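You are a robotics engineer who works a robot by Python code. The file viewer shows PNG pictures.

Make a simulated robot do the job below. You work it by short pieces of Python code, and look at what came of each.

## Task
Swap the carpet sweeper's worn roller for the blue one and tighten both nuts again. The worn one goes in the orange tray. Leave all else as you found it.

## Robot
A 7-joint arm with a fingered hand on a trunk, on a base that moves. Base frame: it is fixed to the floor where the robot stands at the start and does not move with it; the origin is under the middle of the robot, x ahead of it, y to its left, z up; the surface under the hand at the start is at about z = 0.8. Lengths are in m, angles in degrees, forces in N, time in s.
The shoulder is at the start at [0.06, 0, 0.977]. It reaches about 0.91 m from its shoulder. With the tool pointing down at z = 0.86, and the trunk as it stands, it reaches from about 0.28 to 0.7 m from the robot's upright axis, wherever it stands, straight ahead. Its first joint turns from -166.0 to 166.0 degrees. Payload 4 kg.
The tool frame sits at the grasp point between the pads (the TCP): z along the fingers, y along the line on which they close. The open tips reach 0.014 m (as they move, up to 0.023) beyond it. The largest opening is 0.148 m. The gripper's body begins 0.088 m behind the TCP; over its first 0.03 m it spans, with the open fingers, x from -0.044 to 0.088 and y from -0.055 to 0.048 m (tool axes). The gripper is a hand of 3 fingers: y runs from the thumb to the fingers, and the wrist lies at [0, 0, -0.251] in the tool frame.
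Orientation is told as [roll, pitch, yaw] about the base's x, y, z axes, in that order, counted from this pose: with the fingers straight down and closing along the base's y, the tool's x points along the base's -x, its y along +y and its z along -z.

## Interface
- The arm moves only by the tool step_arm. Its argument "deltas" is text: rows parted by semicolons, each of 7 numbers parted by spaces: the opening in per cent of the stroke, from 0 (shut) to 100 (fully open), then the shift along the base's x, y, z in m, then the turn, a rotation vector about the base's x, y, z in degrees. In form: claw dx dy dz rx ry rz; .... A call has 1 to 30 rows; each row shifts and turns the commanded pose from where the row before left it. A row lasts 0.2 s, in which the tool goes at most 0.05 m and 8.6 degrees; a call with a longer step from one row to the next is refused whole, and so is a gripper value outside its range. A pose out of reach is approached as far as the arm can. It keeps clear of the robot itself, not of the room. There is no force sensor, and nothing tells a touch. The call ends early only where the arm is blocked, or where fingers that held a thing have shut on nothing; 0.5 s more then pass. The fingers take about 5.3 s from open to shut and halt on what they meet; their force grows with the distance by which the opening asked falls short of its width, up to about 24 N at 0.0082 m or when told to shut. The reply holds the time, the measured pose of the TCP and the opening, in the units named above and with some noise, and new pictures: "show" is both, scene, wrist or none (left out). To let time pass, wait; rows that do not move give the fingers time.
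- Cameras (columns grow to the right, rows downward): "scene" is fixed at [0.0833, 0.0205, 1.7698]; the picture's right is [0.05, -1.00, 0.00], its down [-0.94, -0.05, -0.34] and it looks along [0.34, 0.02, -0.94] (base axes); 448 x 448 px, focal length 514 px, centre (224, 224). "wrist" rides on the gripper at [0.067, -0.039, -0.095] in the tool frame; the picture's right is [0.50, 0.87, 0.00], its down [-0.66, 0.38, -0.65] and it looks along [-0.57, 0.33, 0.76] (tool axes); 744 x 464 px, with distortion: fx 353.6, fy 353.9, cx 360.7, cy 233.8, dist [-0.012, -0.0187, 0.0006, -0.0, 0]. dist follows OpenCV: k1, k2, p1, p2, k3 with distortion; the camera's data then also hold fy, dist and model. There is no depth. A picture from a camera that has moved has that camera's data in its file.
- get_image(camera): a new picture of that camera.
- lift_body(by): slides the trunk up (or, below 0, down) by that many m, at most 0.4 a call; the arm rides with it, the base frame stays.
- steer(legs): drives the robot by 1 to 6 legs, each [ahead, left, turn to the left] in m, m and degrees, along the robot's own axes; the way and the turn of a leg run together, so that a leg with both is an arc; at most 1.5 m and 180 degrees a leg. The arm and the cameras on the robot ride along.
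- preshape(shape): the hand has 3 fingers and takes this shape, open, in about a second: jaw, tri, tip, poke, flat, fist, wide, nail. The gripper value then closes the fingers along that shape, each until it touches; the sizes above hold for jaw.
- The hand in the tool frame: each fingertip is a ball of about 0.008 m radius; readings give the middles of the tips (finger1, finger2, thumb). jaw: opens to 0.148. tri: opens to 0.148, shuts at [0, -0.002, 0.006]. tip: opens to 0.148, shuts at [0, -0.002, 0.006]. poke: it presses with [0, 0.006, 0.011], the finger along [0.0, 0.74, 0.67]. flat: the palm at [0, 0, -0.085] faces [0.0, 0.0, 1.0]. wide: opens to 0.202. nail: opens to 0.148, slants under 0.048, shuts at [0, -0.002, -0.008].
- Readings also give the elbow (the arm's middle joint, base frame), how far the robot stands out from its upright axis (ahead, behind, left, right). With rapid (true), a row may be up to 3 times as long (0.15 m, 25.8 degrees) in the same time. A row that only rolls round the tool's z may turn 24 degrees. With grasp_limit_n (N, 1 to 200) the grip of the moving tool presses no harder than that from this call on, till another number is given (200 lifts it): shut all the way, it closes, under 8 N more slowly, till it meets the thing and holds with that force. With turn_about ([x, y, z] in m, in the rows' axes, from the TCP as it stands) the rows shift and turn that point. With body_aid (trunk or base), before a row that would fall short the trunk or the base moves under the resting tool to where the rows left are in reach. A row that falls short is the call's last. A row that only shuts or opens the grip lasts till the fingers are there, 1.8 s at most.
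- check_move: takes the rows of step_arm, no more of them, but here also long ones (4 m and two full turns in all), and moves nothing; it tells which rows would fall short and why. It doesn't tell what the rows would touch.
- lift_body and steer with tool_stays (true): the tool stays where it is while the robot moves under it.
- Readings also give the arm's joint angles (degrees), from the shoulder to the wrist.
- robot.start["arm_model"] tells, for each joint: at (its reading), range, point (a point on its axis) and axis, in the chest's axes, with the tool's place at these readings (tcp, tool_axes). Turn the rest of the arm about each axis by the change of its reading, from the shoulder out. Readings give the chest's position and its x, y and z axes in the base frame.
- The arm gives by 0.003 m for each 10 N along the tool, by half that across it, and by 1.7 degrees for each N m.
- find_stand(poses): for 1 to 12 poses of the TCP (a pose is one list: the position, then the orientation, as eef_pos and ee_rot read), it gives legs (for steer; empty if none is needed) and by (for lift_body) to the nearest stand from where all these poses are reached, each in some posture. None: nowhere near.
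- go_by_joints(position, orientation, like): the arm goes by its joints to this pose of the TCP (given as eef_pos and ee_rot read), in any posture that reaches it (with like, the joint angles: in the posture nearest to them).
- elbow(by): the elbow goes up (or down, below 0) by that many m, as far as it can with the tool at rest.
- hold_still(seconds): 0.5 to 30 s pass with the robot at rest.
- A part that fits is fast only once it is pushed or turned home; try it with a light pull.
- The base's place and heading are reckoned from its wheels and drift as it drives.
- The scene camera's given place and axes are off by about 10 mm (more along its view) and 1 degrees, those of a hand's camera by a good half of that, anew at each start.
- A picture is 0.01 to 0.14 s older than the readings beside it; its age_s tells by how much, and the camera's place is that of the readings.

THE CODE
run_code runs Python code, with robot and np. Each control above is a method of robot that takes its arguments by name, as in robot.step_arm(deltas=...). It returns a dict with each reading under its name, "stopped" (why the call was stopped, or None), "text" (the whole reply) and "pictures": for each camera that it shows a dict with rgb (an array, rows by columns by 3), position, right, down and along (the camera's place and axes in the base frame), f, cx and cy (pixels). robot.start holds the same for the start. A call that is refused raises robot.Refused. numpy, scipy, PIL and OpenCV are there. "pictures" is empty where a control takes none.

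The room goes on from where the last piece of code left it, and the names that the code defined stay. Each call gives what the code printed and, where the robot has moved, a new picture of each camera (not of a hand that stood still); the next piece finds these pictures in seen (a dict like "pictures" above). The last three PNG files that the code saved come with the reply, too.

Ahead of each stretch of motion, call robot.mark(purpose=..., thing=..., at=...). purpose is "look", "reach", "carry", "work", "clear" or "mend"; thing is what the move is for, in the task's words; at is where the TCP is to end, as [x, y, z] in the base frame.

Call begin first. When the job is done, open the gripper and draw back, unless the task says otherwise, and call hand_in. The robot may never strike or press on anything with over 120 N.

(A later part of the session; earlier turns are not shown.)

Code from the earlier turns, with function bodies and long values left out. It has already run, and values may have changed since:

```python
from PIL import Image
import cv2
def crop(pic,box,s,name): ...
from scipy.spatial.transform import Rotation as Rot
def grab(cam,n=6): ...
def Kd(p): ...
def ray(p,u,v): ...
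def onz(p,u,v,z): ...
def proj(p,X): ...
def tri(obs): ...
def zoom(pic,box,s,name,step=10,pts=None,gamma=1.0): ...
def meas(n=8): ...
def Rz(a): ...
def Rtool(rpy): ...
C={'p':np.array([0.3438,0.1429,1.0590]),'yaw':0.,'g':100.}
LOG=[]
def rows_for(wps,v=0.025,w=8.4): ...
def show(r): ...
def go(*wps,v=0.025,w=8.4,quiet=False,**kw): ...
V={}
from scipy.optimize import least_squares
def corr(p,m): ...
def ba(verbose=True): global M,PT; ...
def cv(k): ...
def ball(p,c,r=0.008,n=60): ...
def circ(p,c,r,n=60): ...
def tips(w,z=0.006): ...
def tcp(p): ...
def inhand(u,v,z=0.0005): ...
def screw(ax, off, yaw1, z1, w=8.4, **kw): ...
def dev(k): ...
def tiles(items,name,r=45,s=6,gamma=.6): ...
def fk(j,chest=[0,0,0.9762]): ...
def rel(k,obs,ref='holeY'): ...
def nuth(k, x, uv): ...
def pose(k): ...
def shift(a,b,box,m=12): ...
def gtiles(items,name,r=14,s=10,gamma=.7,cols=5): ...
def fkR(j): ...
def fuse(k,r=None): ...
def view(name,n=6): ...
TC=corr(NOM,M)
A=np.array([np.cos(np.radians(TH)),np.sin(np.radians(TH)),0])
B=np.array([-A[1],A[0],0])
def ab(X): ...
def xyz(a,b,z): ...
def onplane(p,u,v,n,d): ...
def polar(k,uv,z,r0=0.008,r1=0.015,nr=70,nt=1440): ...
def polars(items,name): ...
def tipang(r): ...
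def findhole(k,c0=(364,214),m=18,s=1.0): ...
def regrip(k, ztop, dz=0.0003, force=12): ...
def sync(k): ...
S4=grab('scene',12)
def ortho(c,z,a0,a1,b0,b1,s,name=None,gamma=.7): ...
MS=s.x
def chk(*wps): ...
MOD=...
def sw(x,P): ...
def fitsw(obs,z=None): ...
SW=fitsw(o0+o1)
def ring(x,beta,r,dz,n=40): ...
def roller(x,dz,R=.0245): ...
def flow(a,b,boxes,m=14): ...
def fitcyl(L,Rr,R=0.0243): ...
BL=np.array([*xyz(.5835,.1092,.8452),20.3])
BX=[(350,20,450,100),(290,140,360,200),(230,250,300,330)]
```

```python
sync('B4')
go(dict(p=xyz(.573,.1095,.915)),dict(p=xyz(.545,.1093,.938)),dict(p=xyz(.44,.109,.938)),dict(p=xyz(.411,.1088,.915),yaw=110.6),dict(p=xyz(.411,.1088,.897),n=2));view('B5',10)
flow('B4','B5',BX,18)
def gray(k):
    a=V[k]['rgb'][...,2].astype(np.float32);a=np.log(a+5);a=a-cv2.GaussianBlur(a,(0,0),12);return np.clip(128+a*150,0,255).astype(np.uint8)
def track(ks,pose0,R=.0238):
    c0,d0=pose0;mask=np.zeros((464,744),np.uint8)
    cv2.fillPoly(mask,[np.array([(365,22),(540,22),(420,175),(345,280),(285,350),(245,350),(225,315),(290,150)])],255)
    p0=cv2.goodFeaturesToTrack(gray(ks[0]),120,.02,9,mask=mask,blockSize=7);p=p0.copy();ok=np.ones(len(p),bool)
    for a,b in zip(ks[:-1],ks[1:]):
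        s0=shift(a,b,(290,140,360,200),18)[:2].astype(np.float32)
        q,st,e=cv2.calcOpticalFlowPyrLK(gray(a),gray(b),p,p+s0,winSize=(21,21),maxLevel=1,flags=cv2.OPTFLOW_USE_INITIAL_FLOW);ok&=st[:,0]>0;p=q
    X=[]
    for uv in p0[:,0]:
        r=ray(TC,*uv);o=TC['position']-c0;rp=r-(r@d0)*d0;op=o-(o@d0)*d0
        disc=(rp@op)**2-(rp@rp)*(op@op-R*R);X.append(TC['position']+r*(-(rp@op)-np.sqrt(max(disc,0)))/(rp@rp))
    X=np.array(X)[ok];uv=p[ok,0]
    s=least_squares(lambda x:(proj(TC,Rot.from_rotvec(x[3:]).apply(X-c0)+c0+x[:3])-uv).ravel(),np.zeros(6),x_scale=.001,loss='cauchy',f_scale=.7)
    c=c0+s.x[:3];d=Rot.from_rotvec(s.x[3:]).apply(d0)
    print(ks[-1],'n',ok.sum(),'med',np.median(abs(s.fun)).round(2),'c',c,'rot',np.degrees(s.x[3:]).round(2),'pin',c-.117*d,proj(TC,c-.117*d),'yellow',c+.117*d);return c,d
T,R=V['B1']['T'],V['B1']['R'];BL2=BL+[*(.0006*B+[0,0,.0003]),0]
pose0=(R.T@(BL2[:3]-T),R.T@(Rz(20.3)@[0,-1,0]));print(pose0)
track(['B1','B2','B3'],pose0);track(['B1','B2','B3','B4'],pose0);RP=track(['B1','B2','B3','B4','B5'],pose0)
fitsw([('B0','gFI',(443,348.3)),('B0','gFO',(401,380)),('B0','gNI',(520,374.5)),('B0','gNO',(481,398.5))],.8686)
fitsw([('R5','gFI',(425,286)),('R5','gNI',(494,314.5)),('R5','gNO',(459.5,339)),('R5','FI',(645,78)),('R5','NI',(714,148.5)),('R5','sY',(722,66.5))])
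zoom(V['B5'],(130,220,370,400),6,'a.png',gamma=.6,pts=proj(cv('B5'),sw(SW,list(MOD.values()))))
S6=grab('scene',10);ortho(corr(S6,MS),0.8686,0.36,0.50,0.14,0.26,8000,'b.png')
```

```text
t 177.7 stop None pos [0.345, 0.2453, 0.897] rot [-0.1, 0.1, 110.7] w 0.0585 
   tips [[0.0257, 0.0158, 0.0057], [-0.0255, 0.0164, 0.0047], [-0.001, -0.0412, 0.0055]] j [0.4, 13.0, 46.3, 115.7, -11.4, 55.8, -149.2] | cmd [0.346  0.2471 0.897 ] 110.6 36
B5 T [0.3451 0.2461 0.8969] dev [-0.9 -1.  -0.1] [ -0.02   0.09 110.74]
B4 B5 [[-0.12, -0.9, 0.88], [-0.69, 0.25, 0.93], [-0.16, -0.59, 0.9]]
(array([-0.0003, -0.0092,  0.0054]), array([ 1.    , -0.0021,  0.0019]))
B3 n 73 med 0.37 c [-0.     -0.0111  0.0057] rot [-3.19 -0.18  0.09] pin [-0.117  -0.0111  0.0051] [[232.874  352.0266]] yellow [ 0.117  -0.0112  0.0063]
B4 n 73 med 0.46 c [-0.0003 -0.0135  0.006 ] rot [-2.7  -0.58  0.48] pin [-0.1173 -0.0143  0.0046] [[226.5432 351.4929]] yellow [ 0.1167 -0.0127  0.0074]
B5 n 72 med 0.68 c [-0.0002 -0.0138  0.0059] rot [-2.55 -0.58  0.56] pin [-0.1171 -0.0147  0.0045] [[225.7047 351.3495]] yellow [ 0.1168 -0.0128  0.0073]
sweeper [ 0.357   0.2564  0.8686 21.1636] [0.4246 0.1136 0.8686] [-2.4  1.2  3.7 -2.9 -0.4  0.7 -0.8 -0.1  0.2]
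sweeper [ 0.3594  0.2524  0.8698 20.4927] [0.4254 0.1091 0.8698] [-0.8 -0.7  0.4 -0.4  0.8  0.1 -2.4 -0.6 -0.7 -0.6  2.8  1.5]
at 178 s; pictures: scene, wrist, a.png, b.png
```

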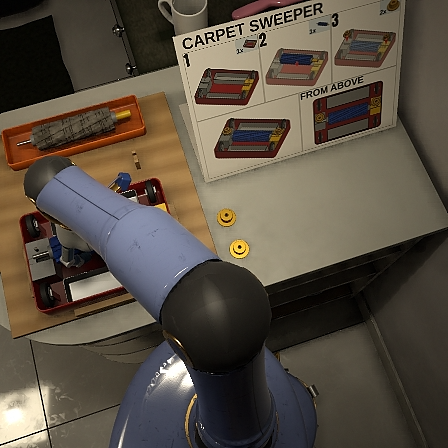

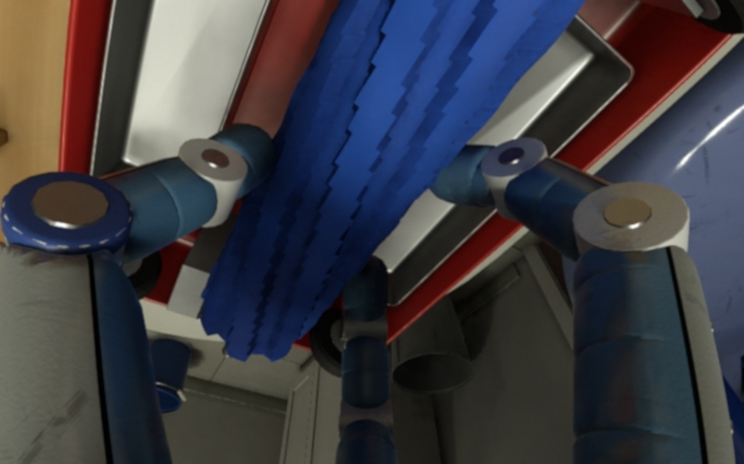

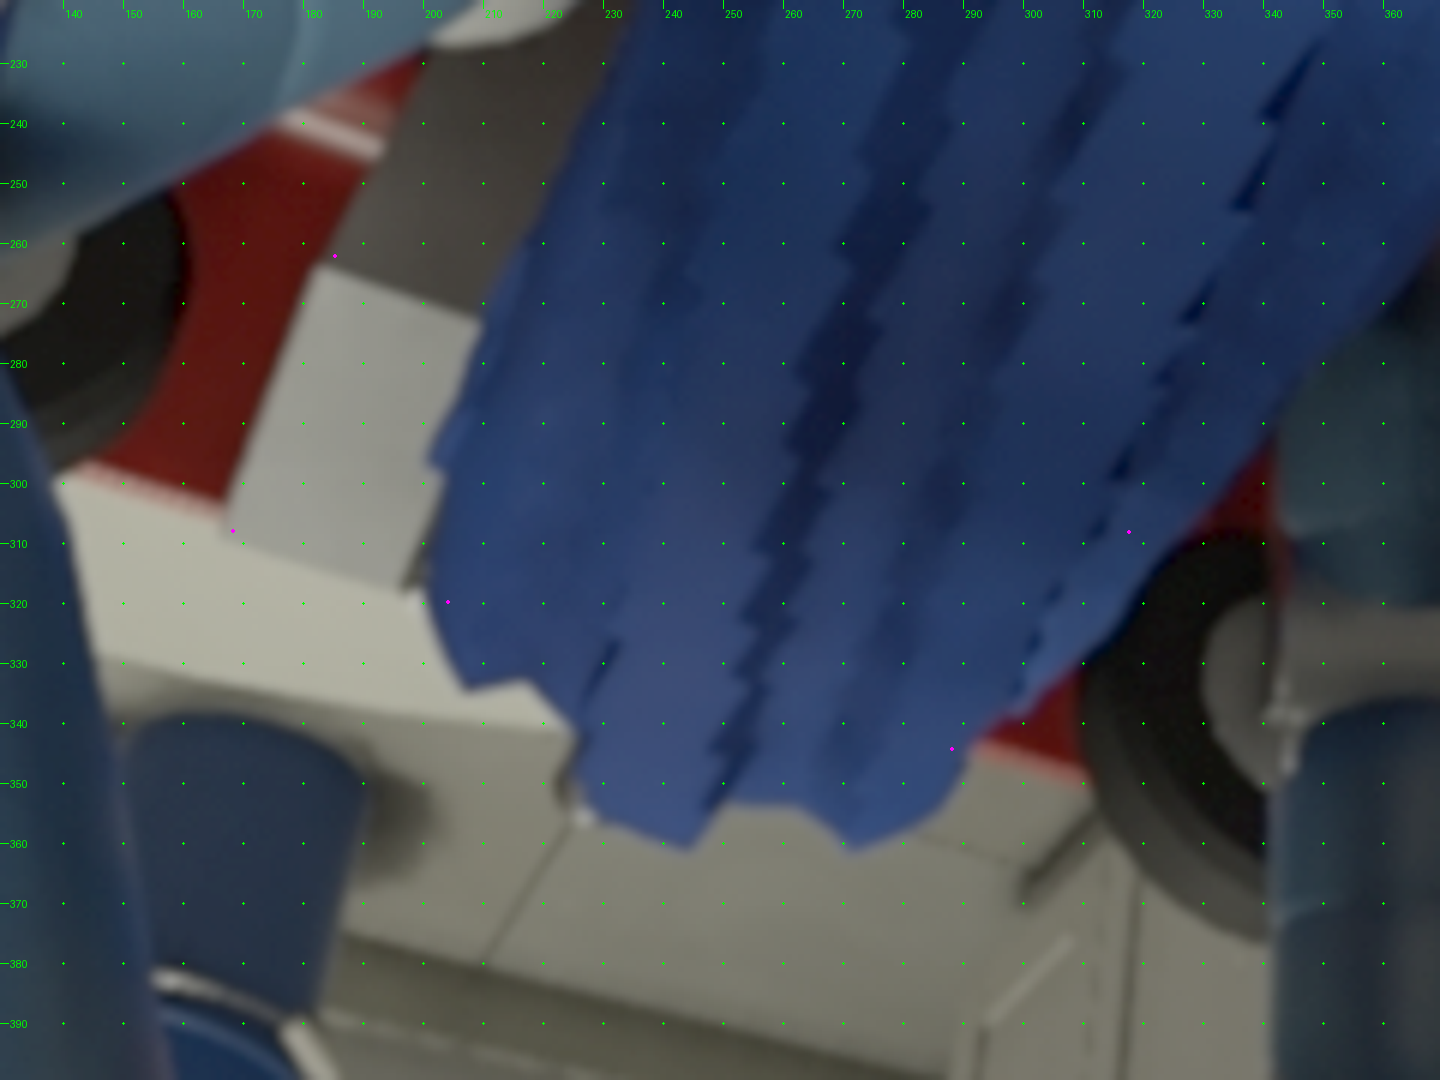

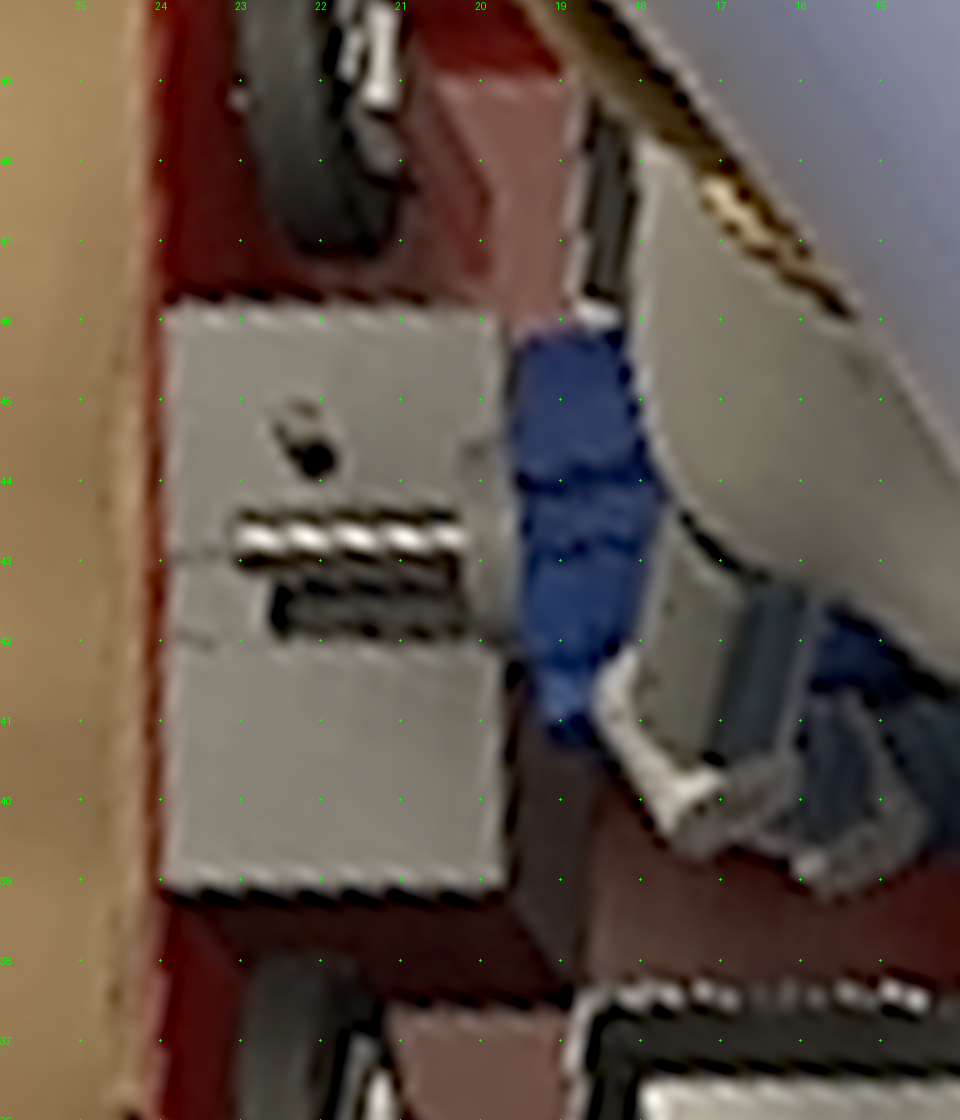

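```python
d=0.0016*A+0.0007*B
go(dict(p=C['p']+d+[0,0,-.006],yaw=C['yaw']+.2,n=2),dict(p=C['p']+d+[0,0,-.014],n=2));view('B6',10);print(ab(V['B6']['T']))
flow('B5','B6',BX,18)
S7=grab('scene',10)
ims=[np.array(ortho(corr(s_,MS),0.8686,0.385,0.47,0.16,0.25,8000)) for s_ in (S4,S7)]
Image.fromarray(np.hstack(ims)).save('b.png')
SW2=np.array([*xyz(.425,.1092,.8686),20.5])
zoom(V['B6'],(130,220,370,400),5,'a.png',gamma=.6,pts=proj(cv('B6'),sw(SW2,list(MOD.values()))))
```

```text
t 178.8 stop None pos [0.3455, 0.2471, 0.8816] rot [-0.1, 0.1, 110.8] w 0.0585 
   tips [[0.0257, 0.0158, 0.0057], [-0.0255, 0.0164, 0.0047], [-0.001, -0.0412, 0.0055]] j [-0.6, 14.8, 45.6, 116.6, -13.2, 53.6, -147.6] | cmd [0.3473 0.2483 0.883 ] 110.8 36
B6 T [0.3462 0.2472 0.8822] dev [-1.1 -1.1 -0.8] [ -0.07   0.06 110.81]
[0.4112 0.1089 0.8822]
B5 B6 [[0.0, 0.02, 1.0], [-0.01, -0.01, 1.0], [-0.01, 0.04, 0.99]]
at 179 s; pictures: scene, wrist, b.png, a.png
```

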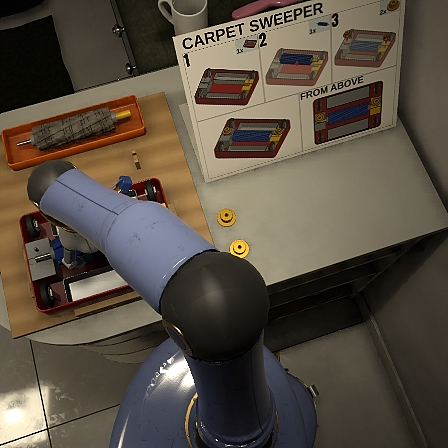

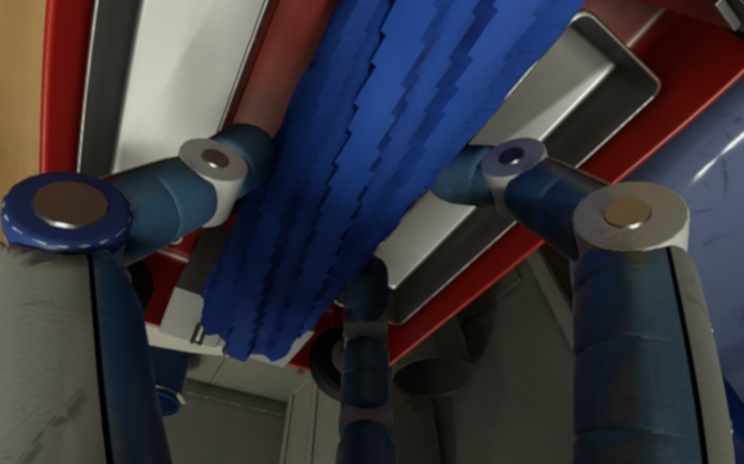

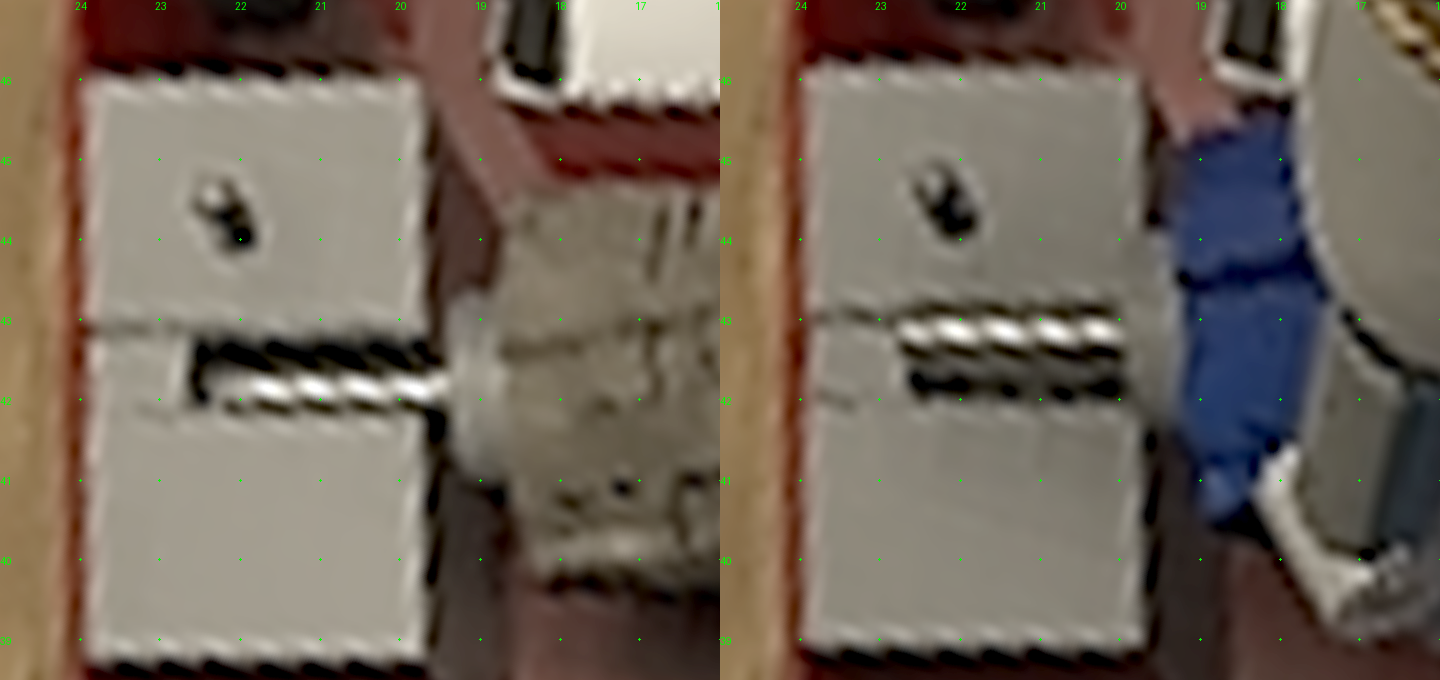

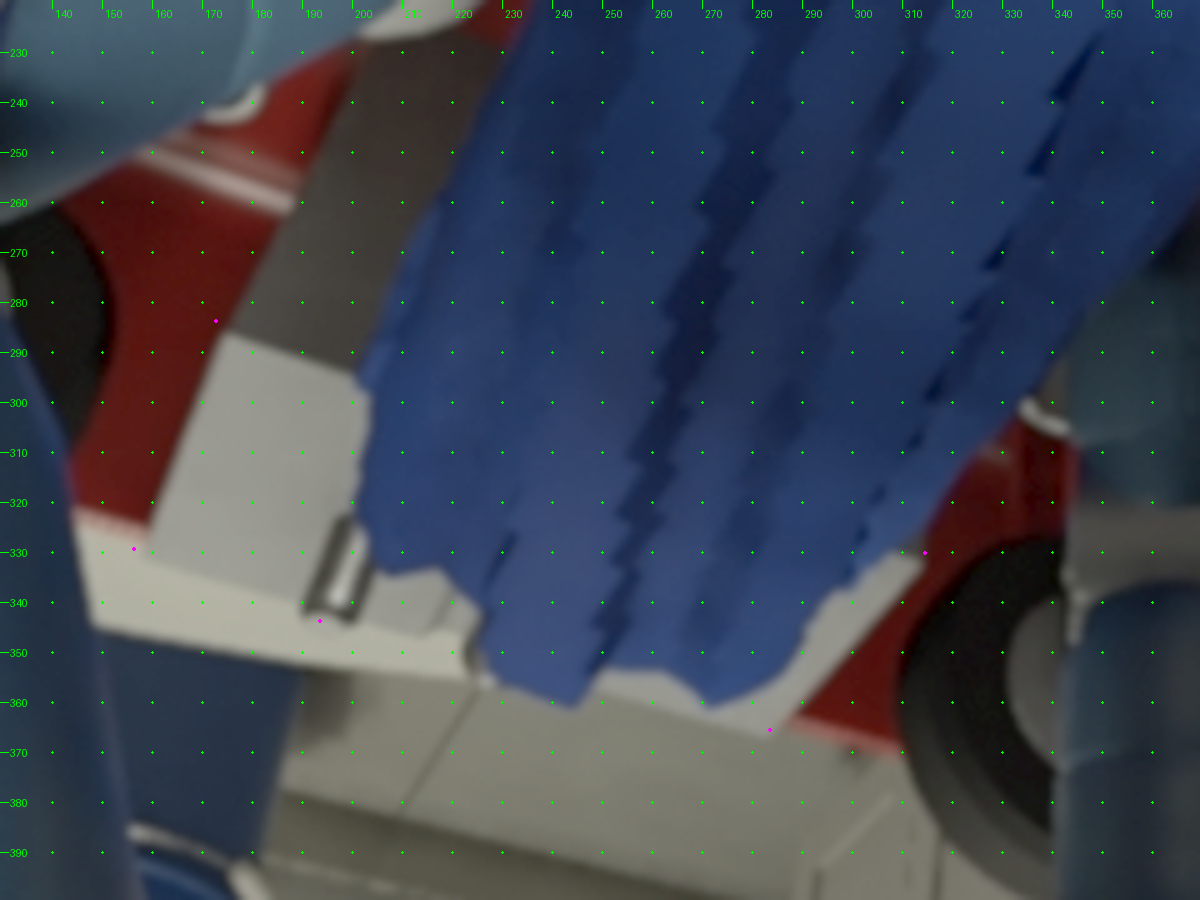

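```python
go(dict(p=C['p']+[0,0,-.008],n=3));view('B7',6)
flow('B6','B7',BX,18)
if max(abs(shift('B6','B7',x,18)[:2]).max() for x in BX)<2.0:
    go(dict(p=C['p']+[0,0,-.0075],n=3));view('B8',8)
    flow('B6','B8',BX,18);track(['B6','B7','B8'],RP)
S8=grab('scene',10)
ims=[np.array(ortho(corr(s_,MS),0.8686,0.385,0.47,0.16,0.25,8000)) for s_ in (S4,S8)]
Image.fromarray(np.hstack(ims)).save('b.png')
```

```text
t 179.7 stop None pos [0.3456, 0.2482, 0.8748] rot [-0.1, 0.1, 110.8] w 0.0585 
   tips [[0.0257, 0.0158, 0.0057], [-0.0255, 0.0164, 0.0047], [-0.001, -0.0412, 0.0055]] j [-1.1, 15.7, 45.3, 117.2, -14.1, 52.5, -146.8] | cmd [0.3473 0.2483 0.875 ] 110.8 36
B7 T [0.3459 0.2479 0.8746] dev [-1.4 -0.4 -0.4] [ -0.04   0.05 110.82]
B6 B7 [[0.01, 0.0, 1.0], [0.0, 0.02, 1.0], [-0.01, -0.01, 1.0]]
t 180.6 stop None pos [0.3465, 0.2473, 0.8667] rot [-0.1, 0.1, 110.8] w 0.0585 
   tips [[0.0257, 0.0158, 0.0057], [-0.0255, 0.0164, 0.0047], [-0.001, -0.0412, 0.0055]] j [-1.5, 16.6, 44.9, 117.7, -15.0, 51.4, -146.1] | cmd [0.3473 0.2483 0.8675] 110.8 36
B8 T [0.3468 0.2475 0.8672] dev [-0.4 -0.7 -0.3] [ -0.02   0.07 110.8 ]
B6 B8 [[0.0, -0.0, 1.0], [0.01, 0.03, 1.0], [-0.01, 0.01, 1.0]]
B8 n 59 med 0.05 c [-0.0002 -0.0138  0.0059] rot [ 0.03 -0.02 -0.01] pin [-0.1172 -0.0147  0.0045] [[225.7366 351.4111]] yellow [ 0.1168 -0.0129  0.0074]
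at 181 s; pictures: scene, wrist, b.png
```

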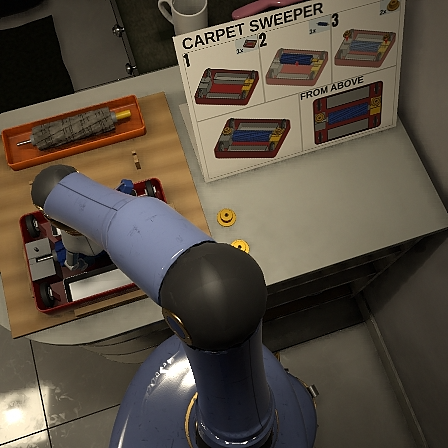

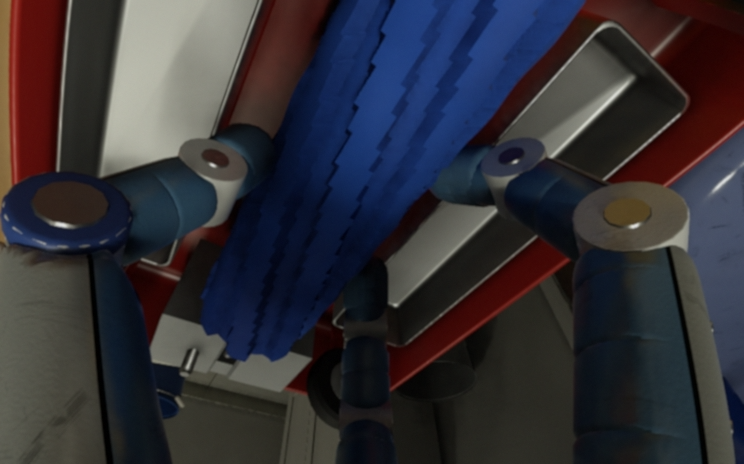

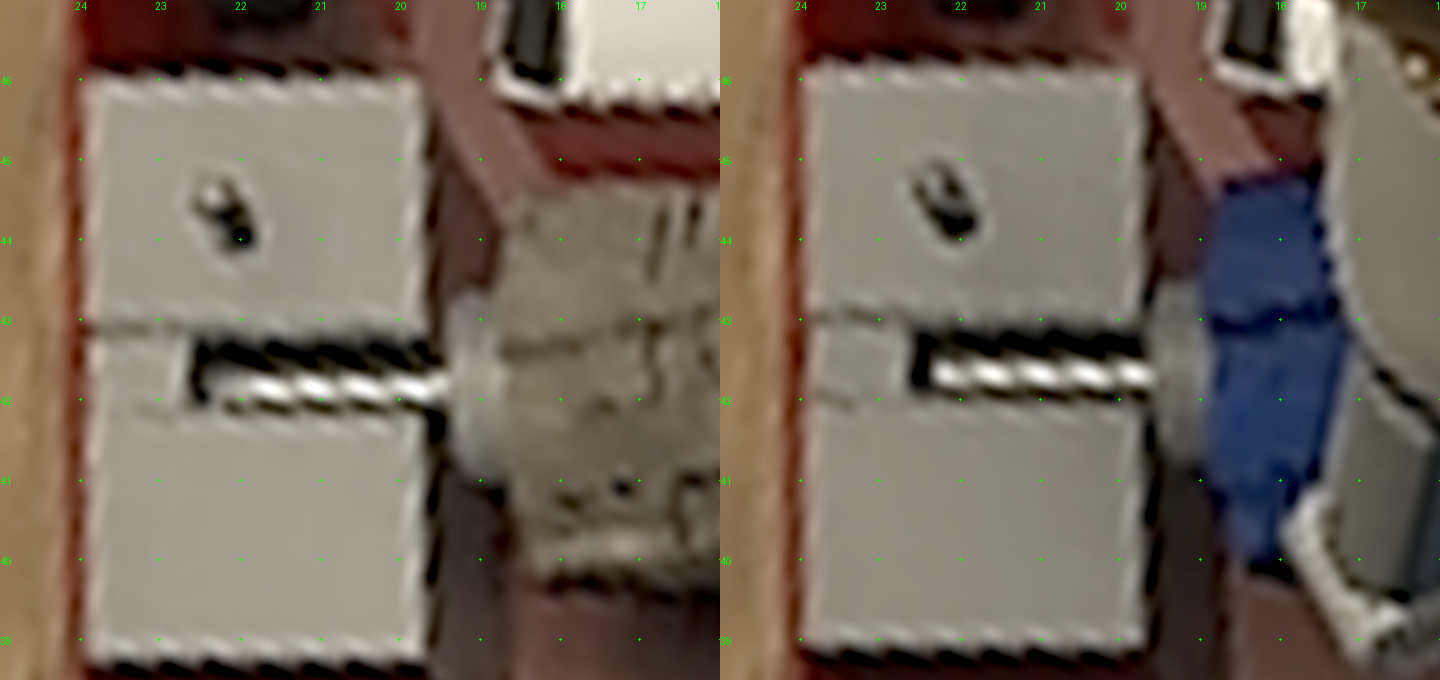

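```python
robot.mark(purpose='work',thing='press the blue roller home',at=list(C['p']+[0,0,-.0025]))
go(dict(p=C['p']+[0,0,-.0025],n=2));view('B9',8)
flow('B8','B9',BX,18);track(['B6','B7','B8','B9'],RP)
```

```text
t 181.3 stop None pos [0.3465, 0.2465, 0.8666] rot [-0.2, 0.2, 110.7] w 0.0587 
   tips [[0.0257, 0.0158, 0.0057], [-0.0255, 0.0164, 0.0047], [-0.001, -0.0412, 0.0055]] j [-1.6, 16.7, 44.8, 118.0, -15.2, 51.0, -145.9] | cmd [0.3473 0.2483 0.865 ] 110.8 36
B9 T [0.3466 0.2465 0.8658] dev [-0.7 -1.7  0.8] [ -0.1    0.1  110.75]
B8 B9 [[0.05, 0.21, 1.0], [-0.01, 0.25, 1.0], [-0.04, 0.13, 0.99]]
B9 n 59 med 0.1 c [-0.0001 -0.0138  0.0056] rot [-0.06  0.2  -0.04] pin [-0.1171 -0.0147  0.0046] [[225.9328 351.06  ]] yellow [ 0.1169 -0.0129  0.0066]
at 181 s; pictures: scene, wrist
```

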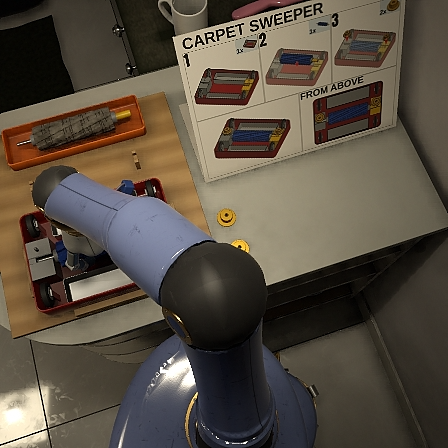

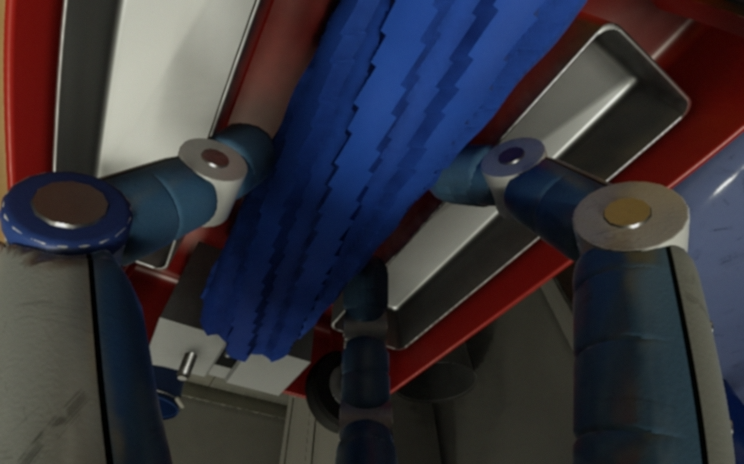

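```python
robot.mark(purpose='clear',thing='blue roller',at=list(C['p']+[0,0,.05]))
go(dict(g=56),dict(p=C['p']+[0,0,.02],n=2),dict(p=C['p']+[0,0,.05],n=2),quiet=True);view('N0',6);sync('N0')
robot.mark(purpose='reach',thing='nut for the yellow block',at=[0.4374,0.0265,0.819])
go(dict(p=xyz(.418,.075,.935),yaw=100,g=40),dict(p=xyz(.425,-.005,.935),yaw=80,g=26));view('N1',8)
go(dict(p=xyz(.42,-.09,.92),yaw=70),dict(p=[0.4365,0.031,0.885]),dict(p=[0.4374,0.0265,0.852]));view('N2',8)
S9=grab('scene',10)
zoom(V['N1'],(230,40,500,280),5,'a.png',gamma=.6,pts=proj(cv('N1'),sw(SW2,list(MOD.values()))))
zoom(V['N2'],(260,70,480,270),4,'b.png',gamma=.6,pts=proj(cv('N2'),[[0.4374,0.0265,0.8185]]))
zoom(S9,(0,80,260,345),4.5,'c.png',step=20,gamma=.8)
```

```text
N0 T [0.3461 0.2476 0.9157] dev [-1.2 -0.7  0.7] [ -0.15   0.06 110.74]
t 186.2 stop None pos [0.3996, 0.1465, 0.9326] rot [-0.2, 0.2, 79.9] w 0.0399 
   tips [[0.0247, 0.0142, 0.0062], [-0.0228, 0.0133, 0.0059], [0.0009, -0.0267, 0.0066]] j [11.4, 7.0, 37.4, 113.3, -5.1, 61.3, -141.6] | cmd [0.3993 0.1455 0.935 ] 80.0 26
N1 T [0.4    0.1464 0.9333] dev [ 0.7  0.9 -1.7] [-0.14  0.25 79.87]
t 188.2 stop None pos [0.4397, 0.027, 0.8497] rot [-0.1, -0.1, 69.9] w 0.0399 
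   tips [[0.0247, 0.0142, 0.0062], [-0.0228, 0.0133, 0.0059], [0.0009, -0.0267, 0.0066]] j [20.2, 15.7, 27.5, 119.0, -9.8, 47.3, -146.8] | cmd [0.4374 0.0265 0.852 ] 70.0 26
N2 T [0.4388 0.0271 0.8498] dev [ 1.4  0.6 -2.2] [-0.1  -0.06 69.89]
at 188 s; pictures: scene, wrist, a.png, b.png, c.png
```

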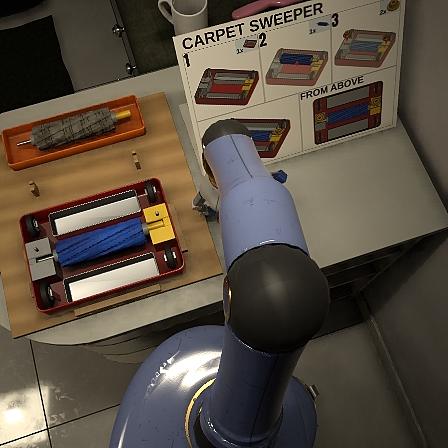

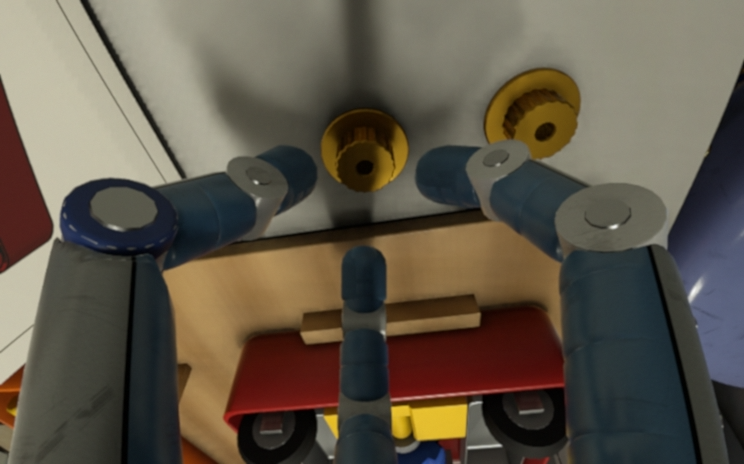

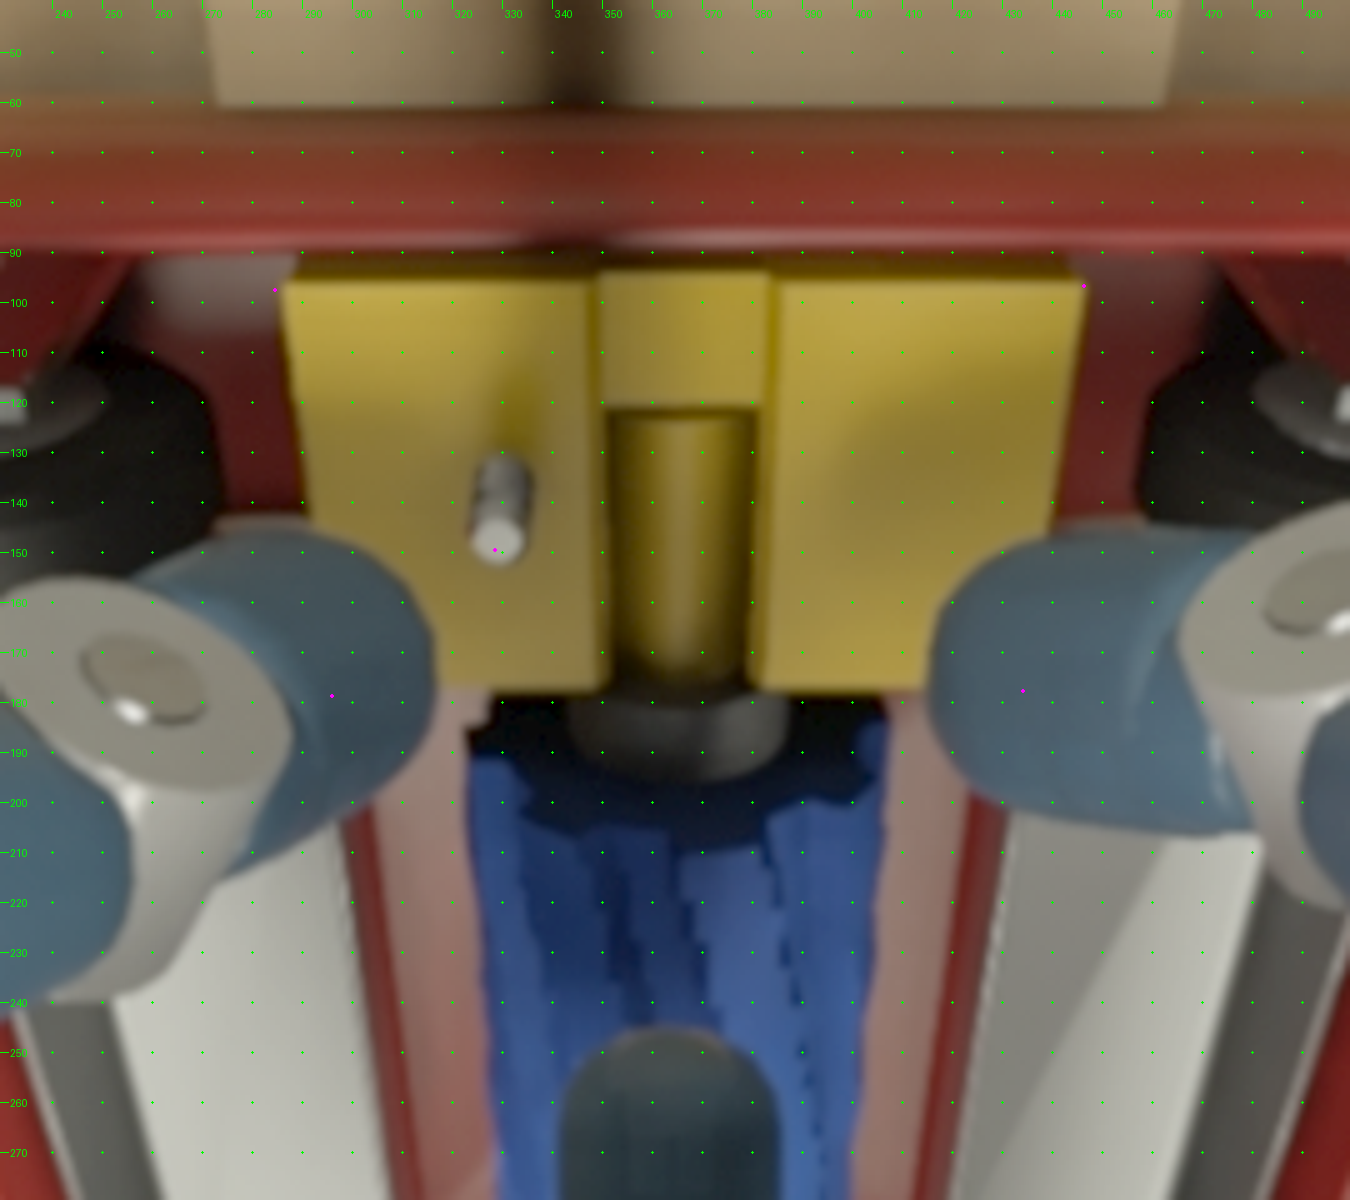

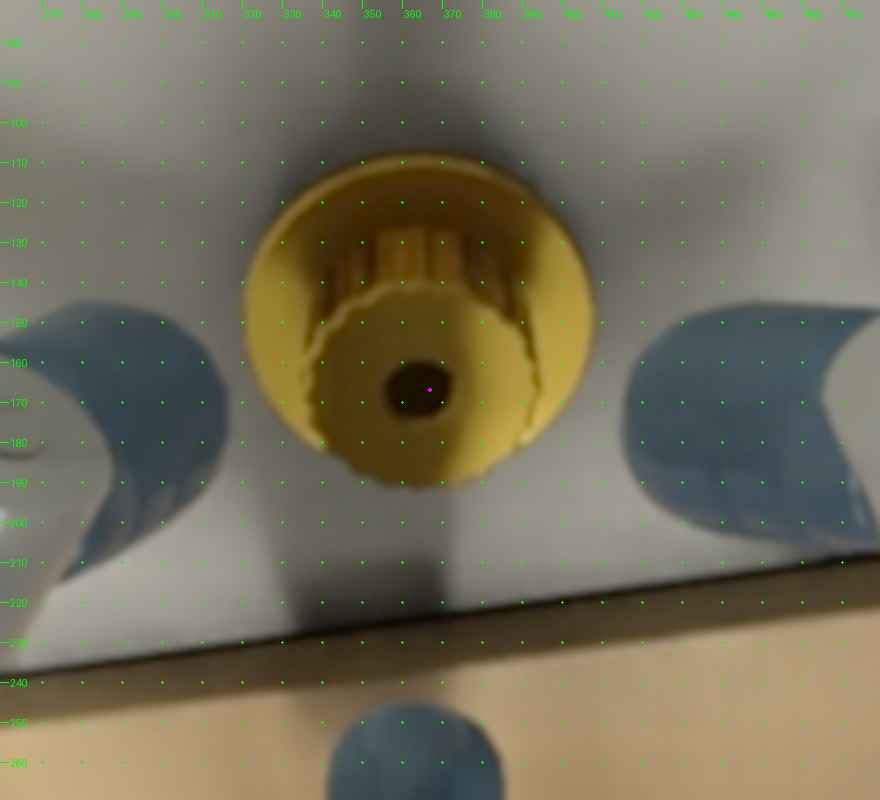

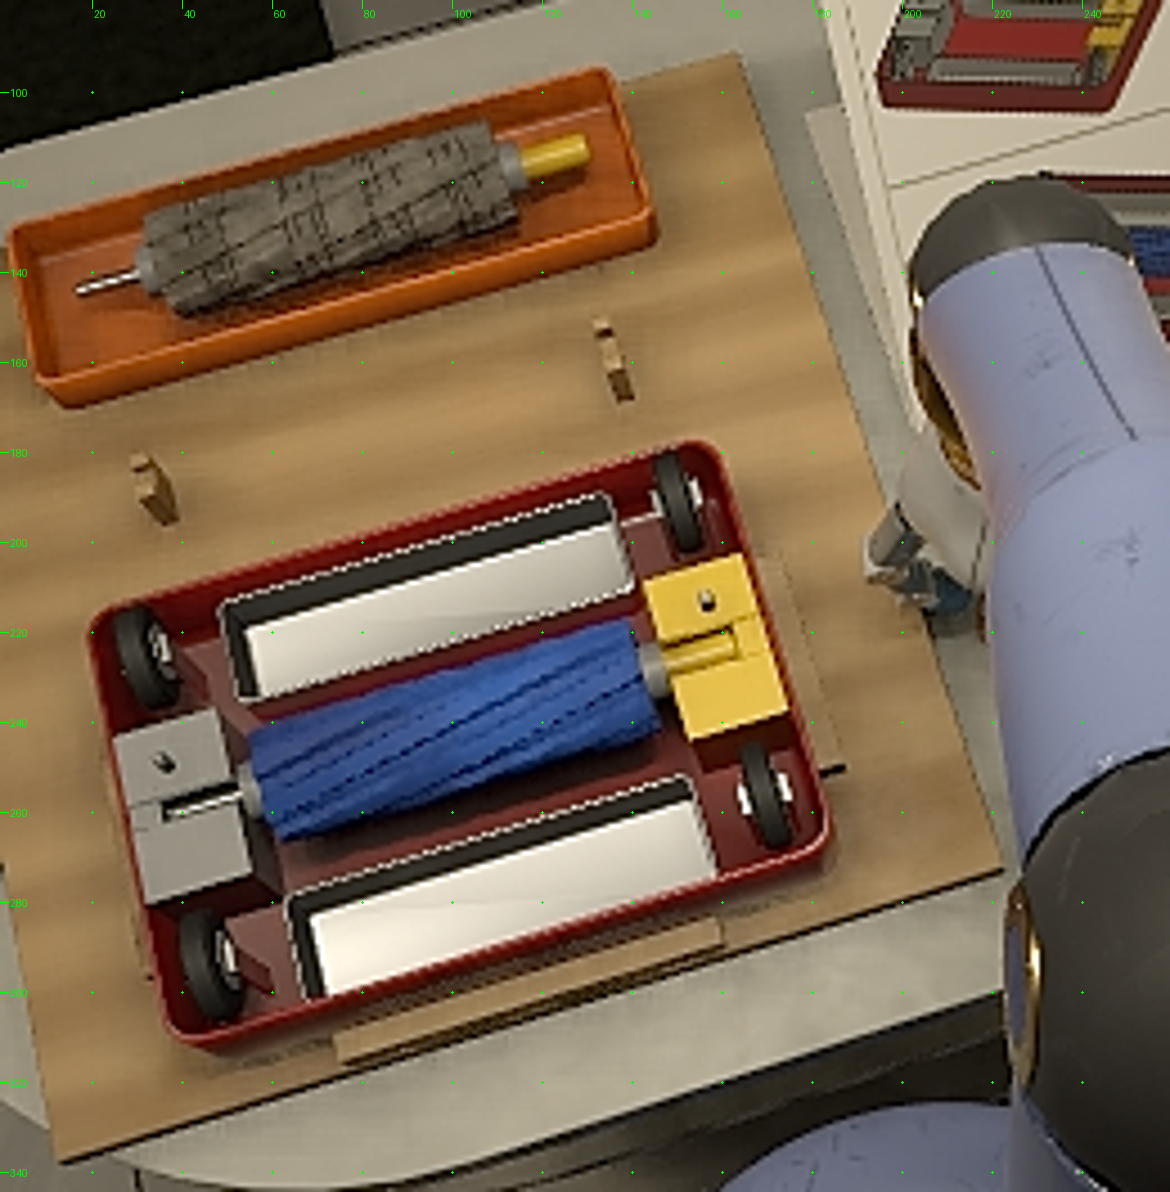

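```python
sync('N2')
X=onz(cv('N2'),364.3,167.3,0.8178);print(X,'G',onz(cv('N2'),545.5,131,0.8178))
studY=onz(cv('N1'),329,147.7,0.8808);print('stud',studY)
fitsw([('N1','FO',(285.6,95.8)),('N1','NO',(447,95.5)),('N1','sY',(329,147.7))])
go(dict(p=[*X[:2],0.832],g=23,n=2),dict(p=[*X[:2],0.8185],n=3));view('N3',6);print(findhole('N3'))
zoom(V['N3'],(260,100,480,300),4,'b.png',gamma=.6,pts=proj(TC,[[0,0,0]]))
```

```text
[0.4384 0.0273 0.8178] G [ 0.3729 -0.0008  0.8178]
stud [0.4139 0.1533 0.8808]
sweeper [ 0.3592  0.2521  0.8678 20.2784] [0.4251 0.1088 0.8678] [-0.2 -0.  -0.1  0.   0.2 -0. ]
t 189.5 stop None pos [0.4376, 0.0271, 0.8184] rot [-0.1, -0.1, 69.9] w 0.0331 
   tips [[0.0206, 0.0122, 0.0059], [-0.0215, 0.0117, 0.0064], [-0.0001, -0.025, 0.0066]] j [18.8, 19.3, 26.4, 120.9, -12.6, 42.2, -144.3] | cmd [0.4384 0.0273 0.8185] 69.9 23
N3 T [0.4378 0.0278 0.8186] dev [-0.6  0.5  0.1] [-0.16 -0.1  69.93]
(array([364.3333, 212.    ]), 1.4535603523254395)
at 190 s; pictures: scene, wrist, b.png
```

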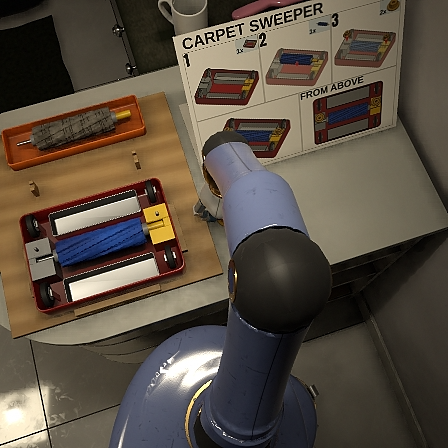

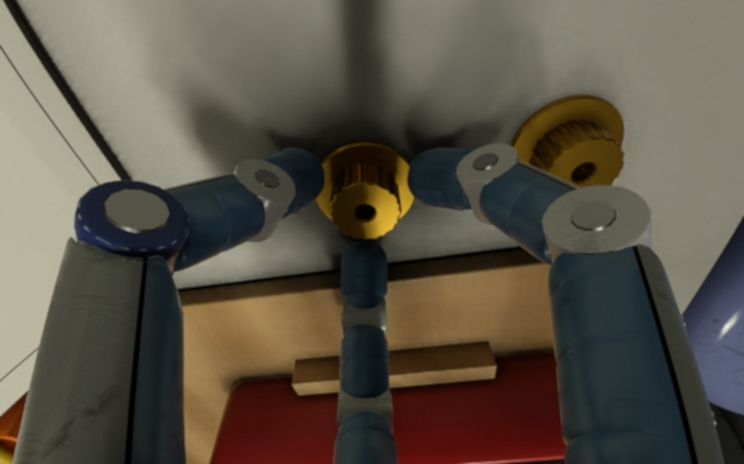

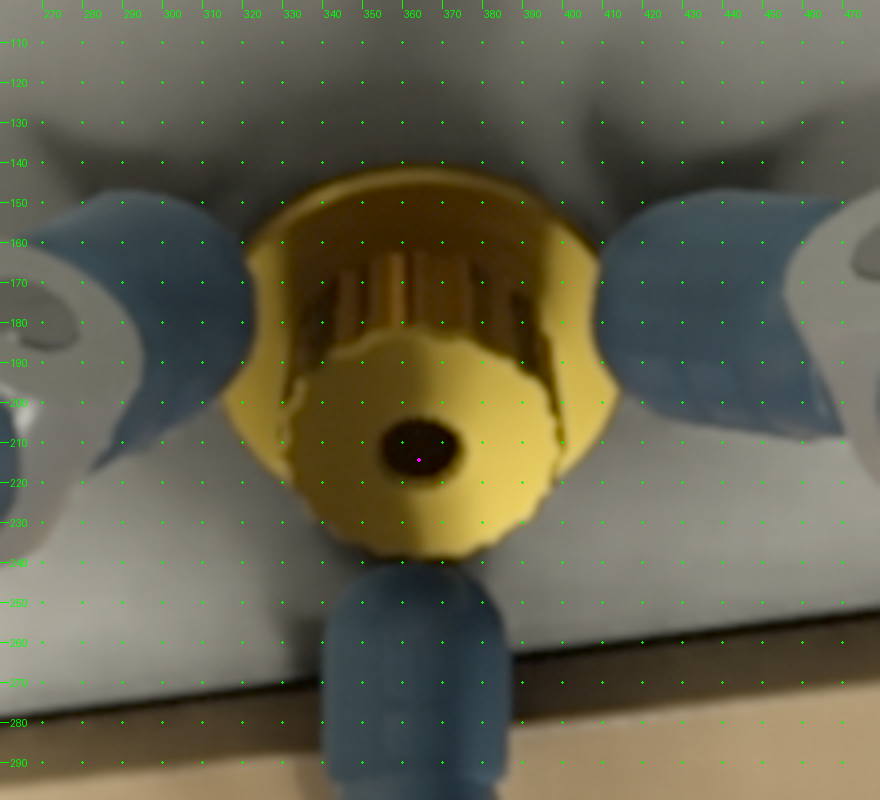

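```python
go(dict(g=0),grasp_limit_n=12);view('N4',6);print(findhole('N4'));tipang(LOG[-1][1])
SY=np.array([0.4138,0.1533])
robot.mark(purpose='carry',thing='nut for the yellow block',at=[*SY,0.889])
go(dict(p=C['p']+[0,0,.012],n=2),dict(p=[0.437,0.032,0.875],yaw=80),dict(p=[0.430,0.07,0.915],yaw=92),dict(p=[0.417,0.137,0.918],yaw=108),dict(p=[*SY,0.908],yaw=112,n=2),dict(p=[*SY,0.902],n=1));view('N5',10);print(findhole('N5'));tipang(LOG[-1][1])
zoom(V['N5'],(280,70,500,290),5,'a.png',gamma=.6,pts=proj(cv('N5'),sw(np.array([0.3592,0.2521,0.8678,20.28]),list(MOD.values()))))
zoom(V['16'],(280,70,500,290),5,'b.png',gamma=.6)
```

```text
t 190.9 stop None pos [0.4376, 0.0272, 0.8189] rot [-0.2, -0.1, 69.9] w 0.0171 
   tips [[0.0158, 0.0093, 0.0059], [-0.0141, 0.0091, 0.0069], [0.0003, -0.0173, 0.0055]] j [18.8, 19.2, 26.4, 120.9, -12.6, 42.2, -144.2] | cmd [0.4384 0.0273 0.8185] 69.9 0
N4 T [0.4379 0.0278 0.8192] dev [-0.5  0.5  0.7] [-0.25 -0.11 69.89]
(array([366., 214.]), 1.3904790878295898)
   side [ 0.2 -0.8  0.3] r [18.3 16.8 17.3] z [5.9 6.9 5.5] dev [-0.8 -0.1  0.4] yaw 69.9 69.9
t 194.0 stop None pos [0.414, 0.1537, 0.9015] rot [-0.2, -0.2, 112.3] w 0.0171 
   tips [[0.0142, 0.0109, 0.0059], [-0.0151, 0.009, 0.0059], [0.0003, -0.0161, 0.0063]] j [13.0, 12.9, 40.9, 113.6, -9.8, 56.7, -169.6] | cmd [0.4138 0.1533 0.902 ] 112.0 0
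N5 T [0.414  0.1536 0.9021] dev [0.2 0.3 0.1] [ -0.22  -0.21 112.2 ]
(array([367., 215.]), 1.0593286752700806)
   side [ 2.3 -0.2  0.3] r [17.9 17.6 16.1] z [5.9 5.9 6.3] dev [ 0.2  0.4 -0.5] yaw 112.3 112.0
at 194 s; pictures: scene, wrist, a.png, b.png
```

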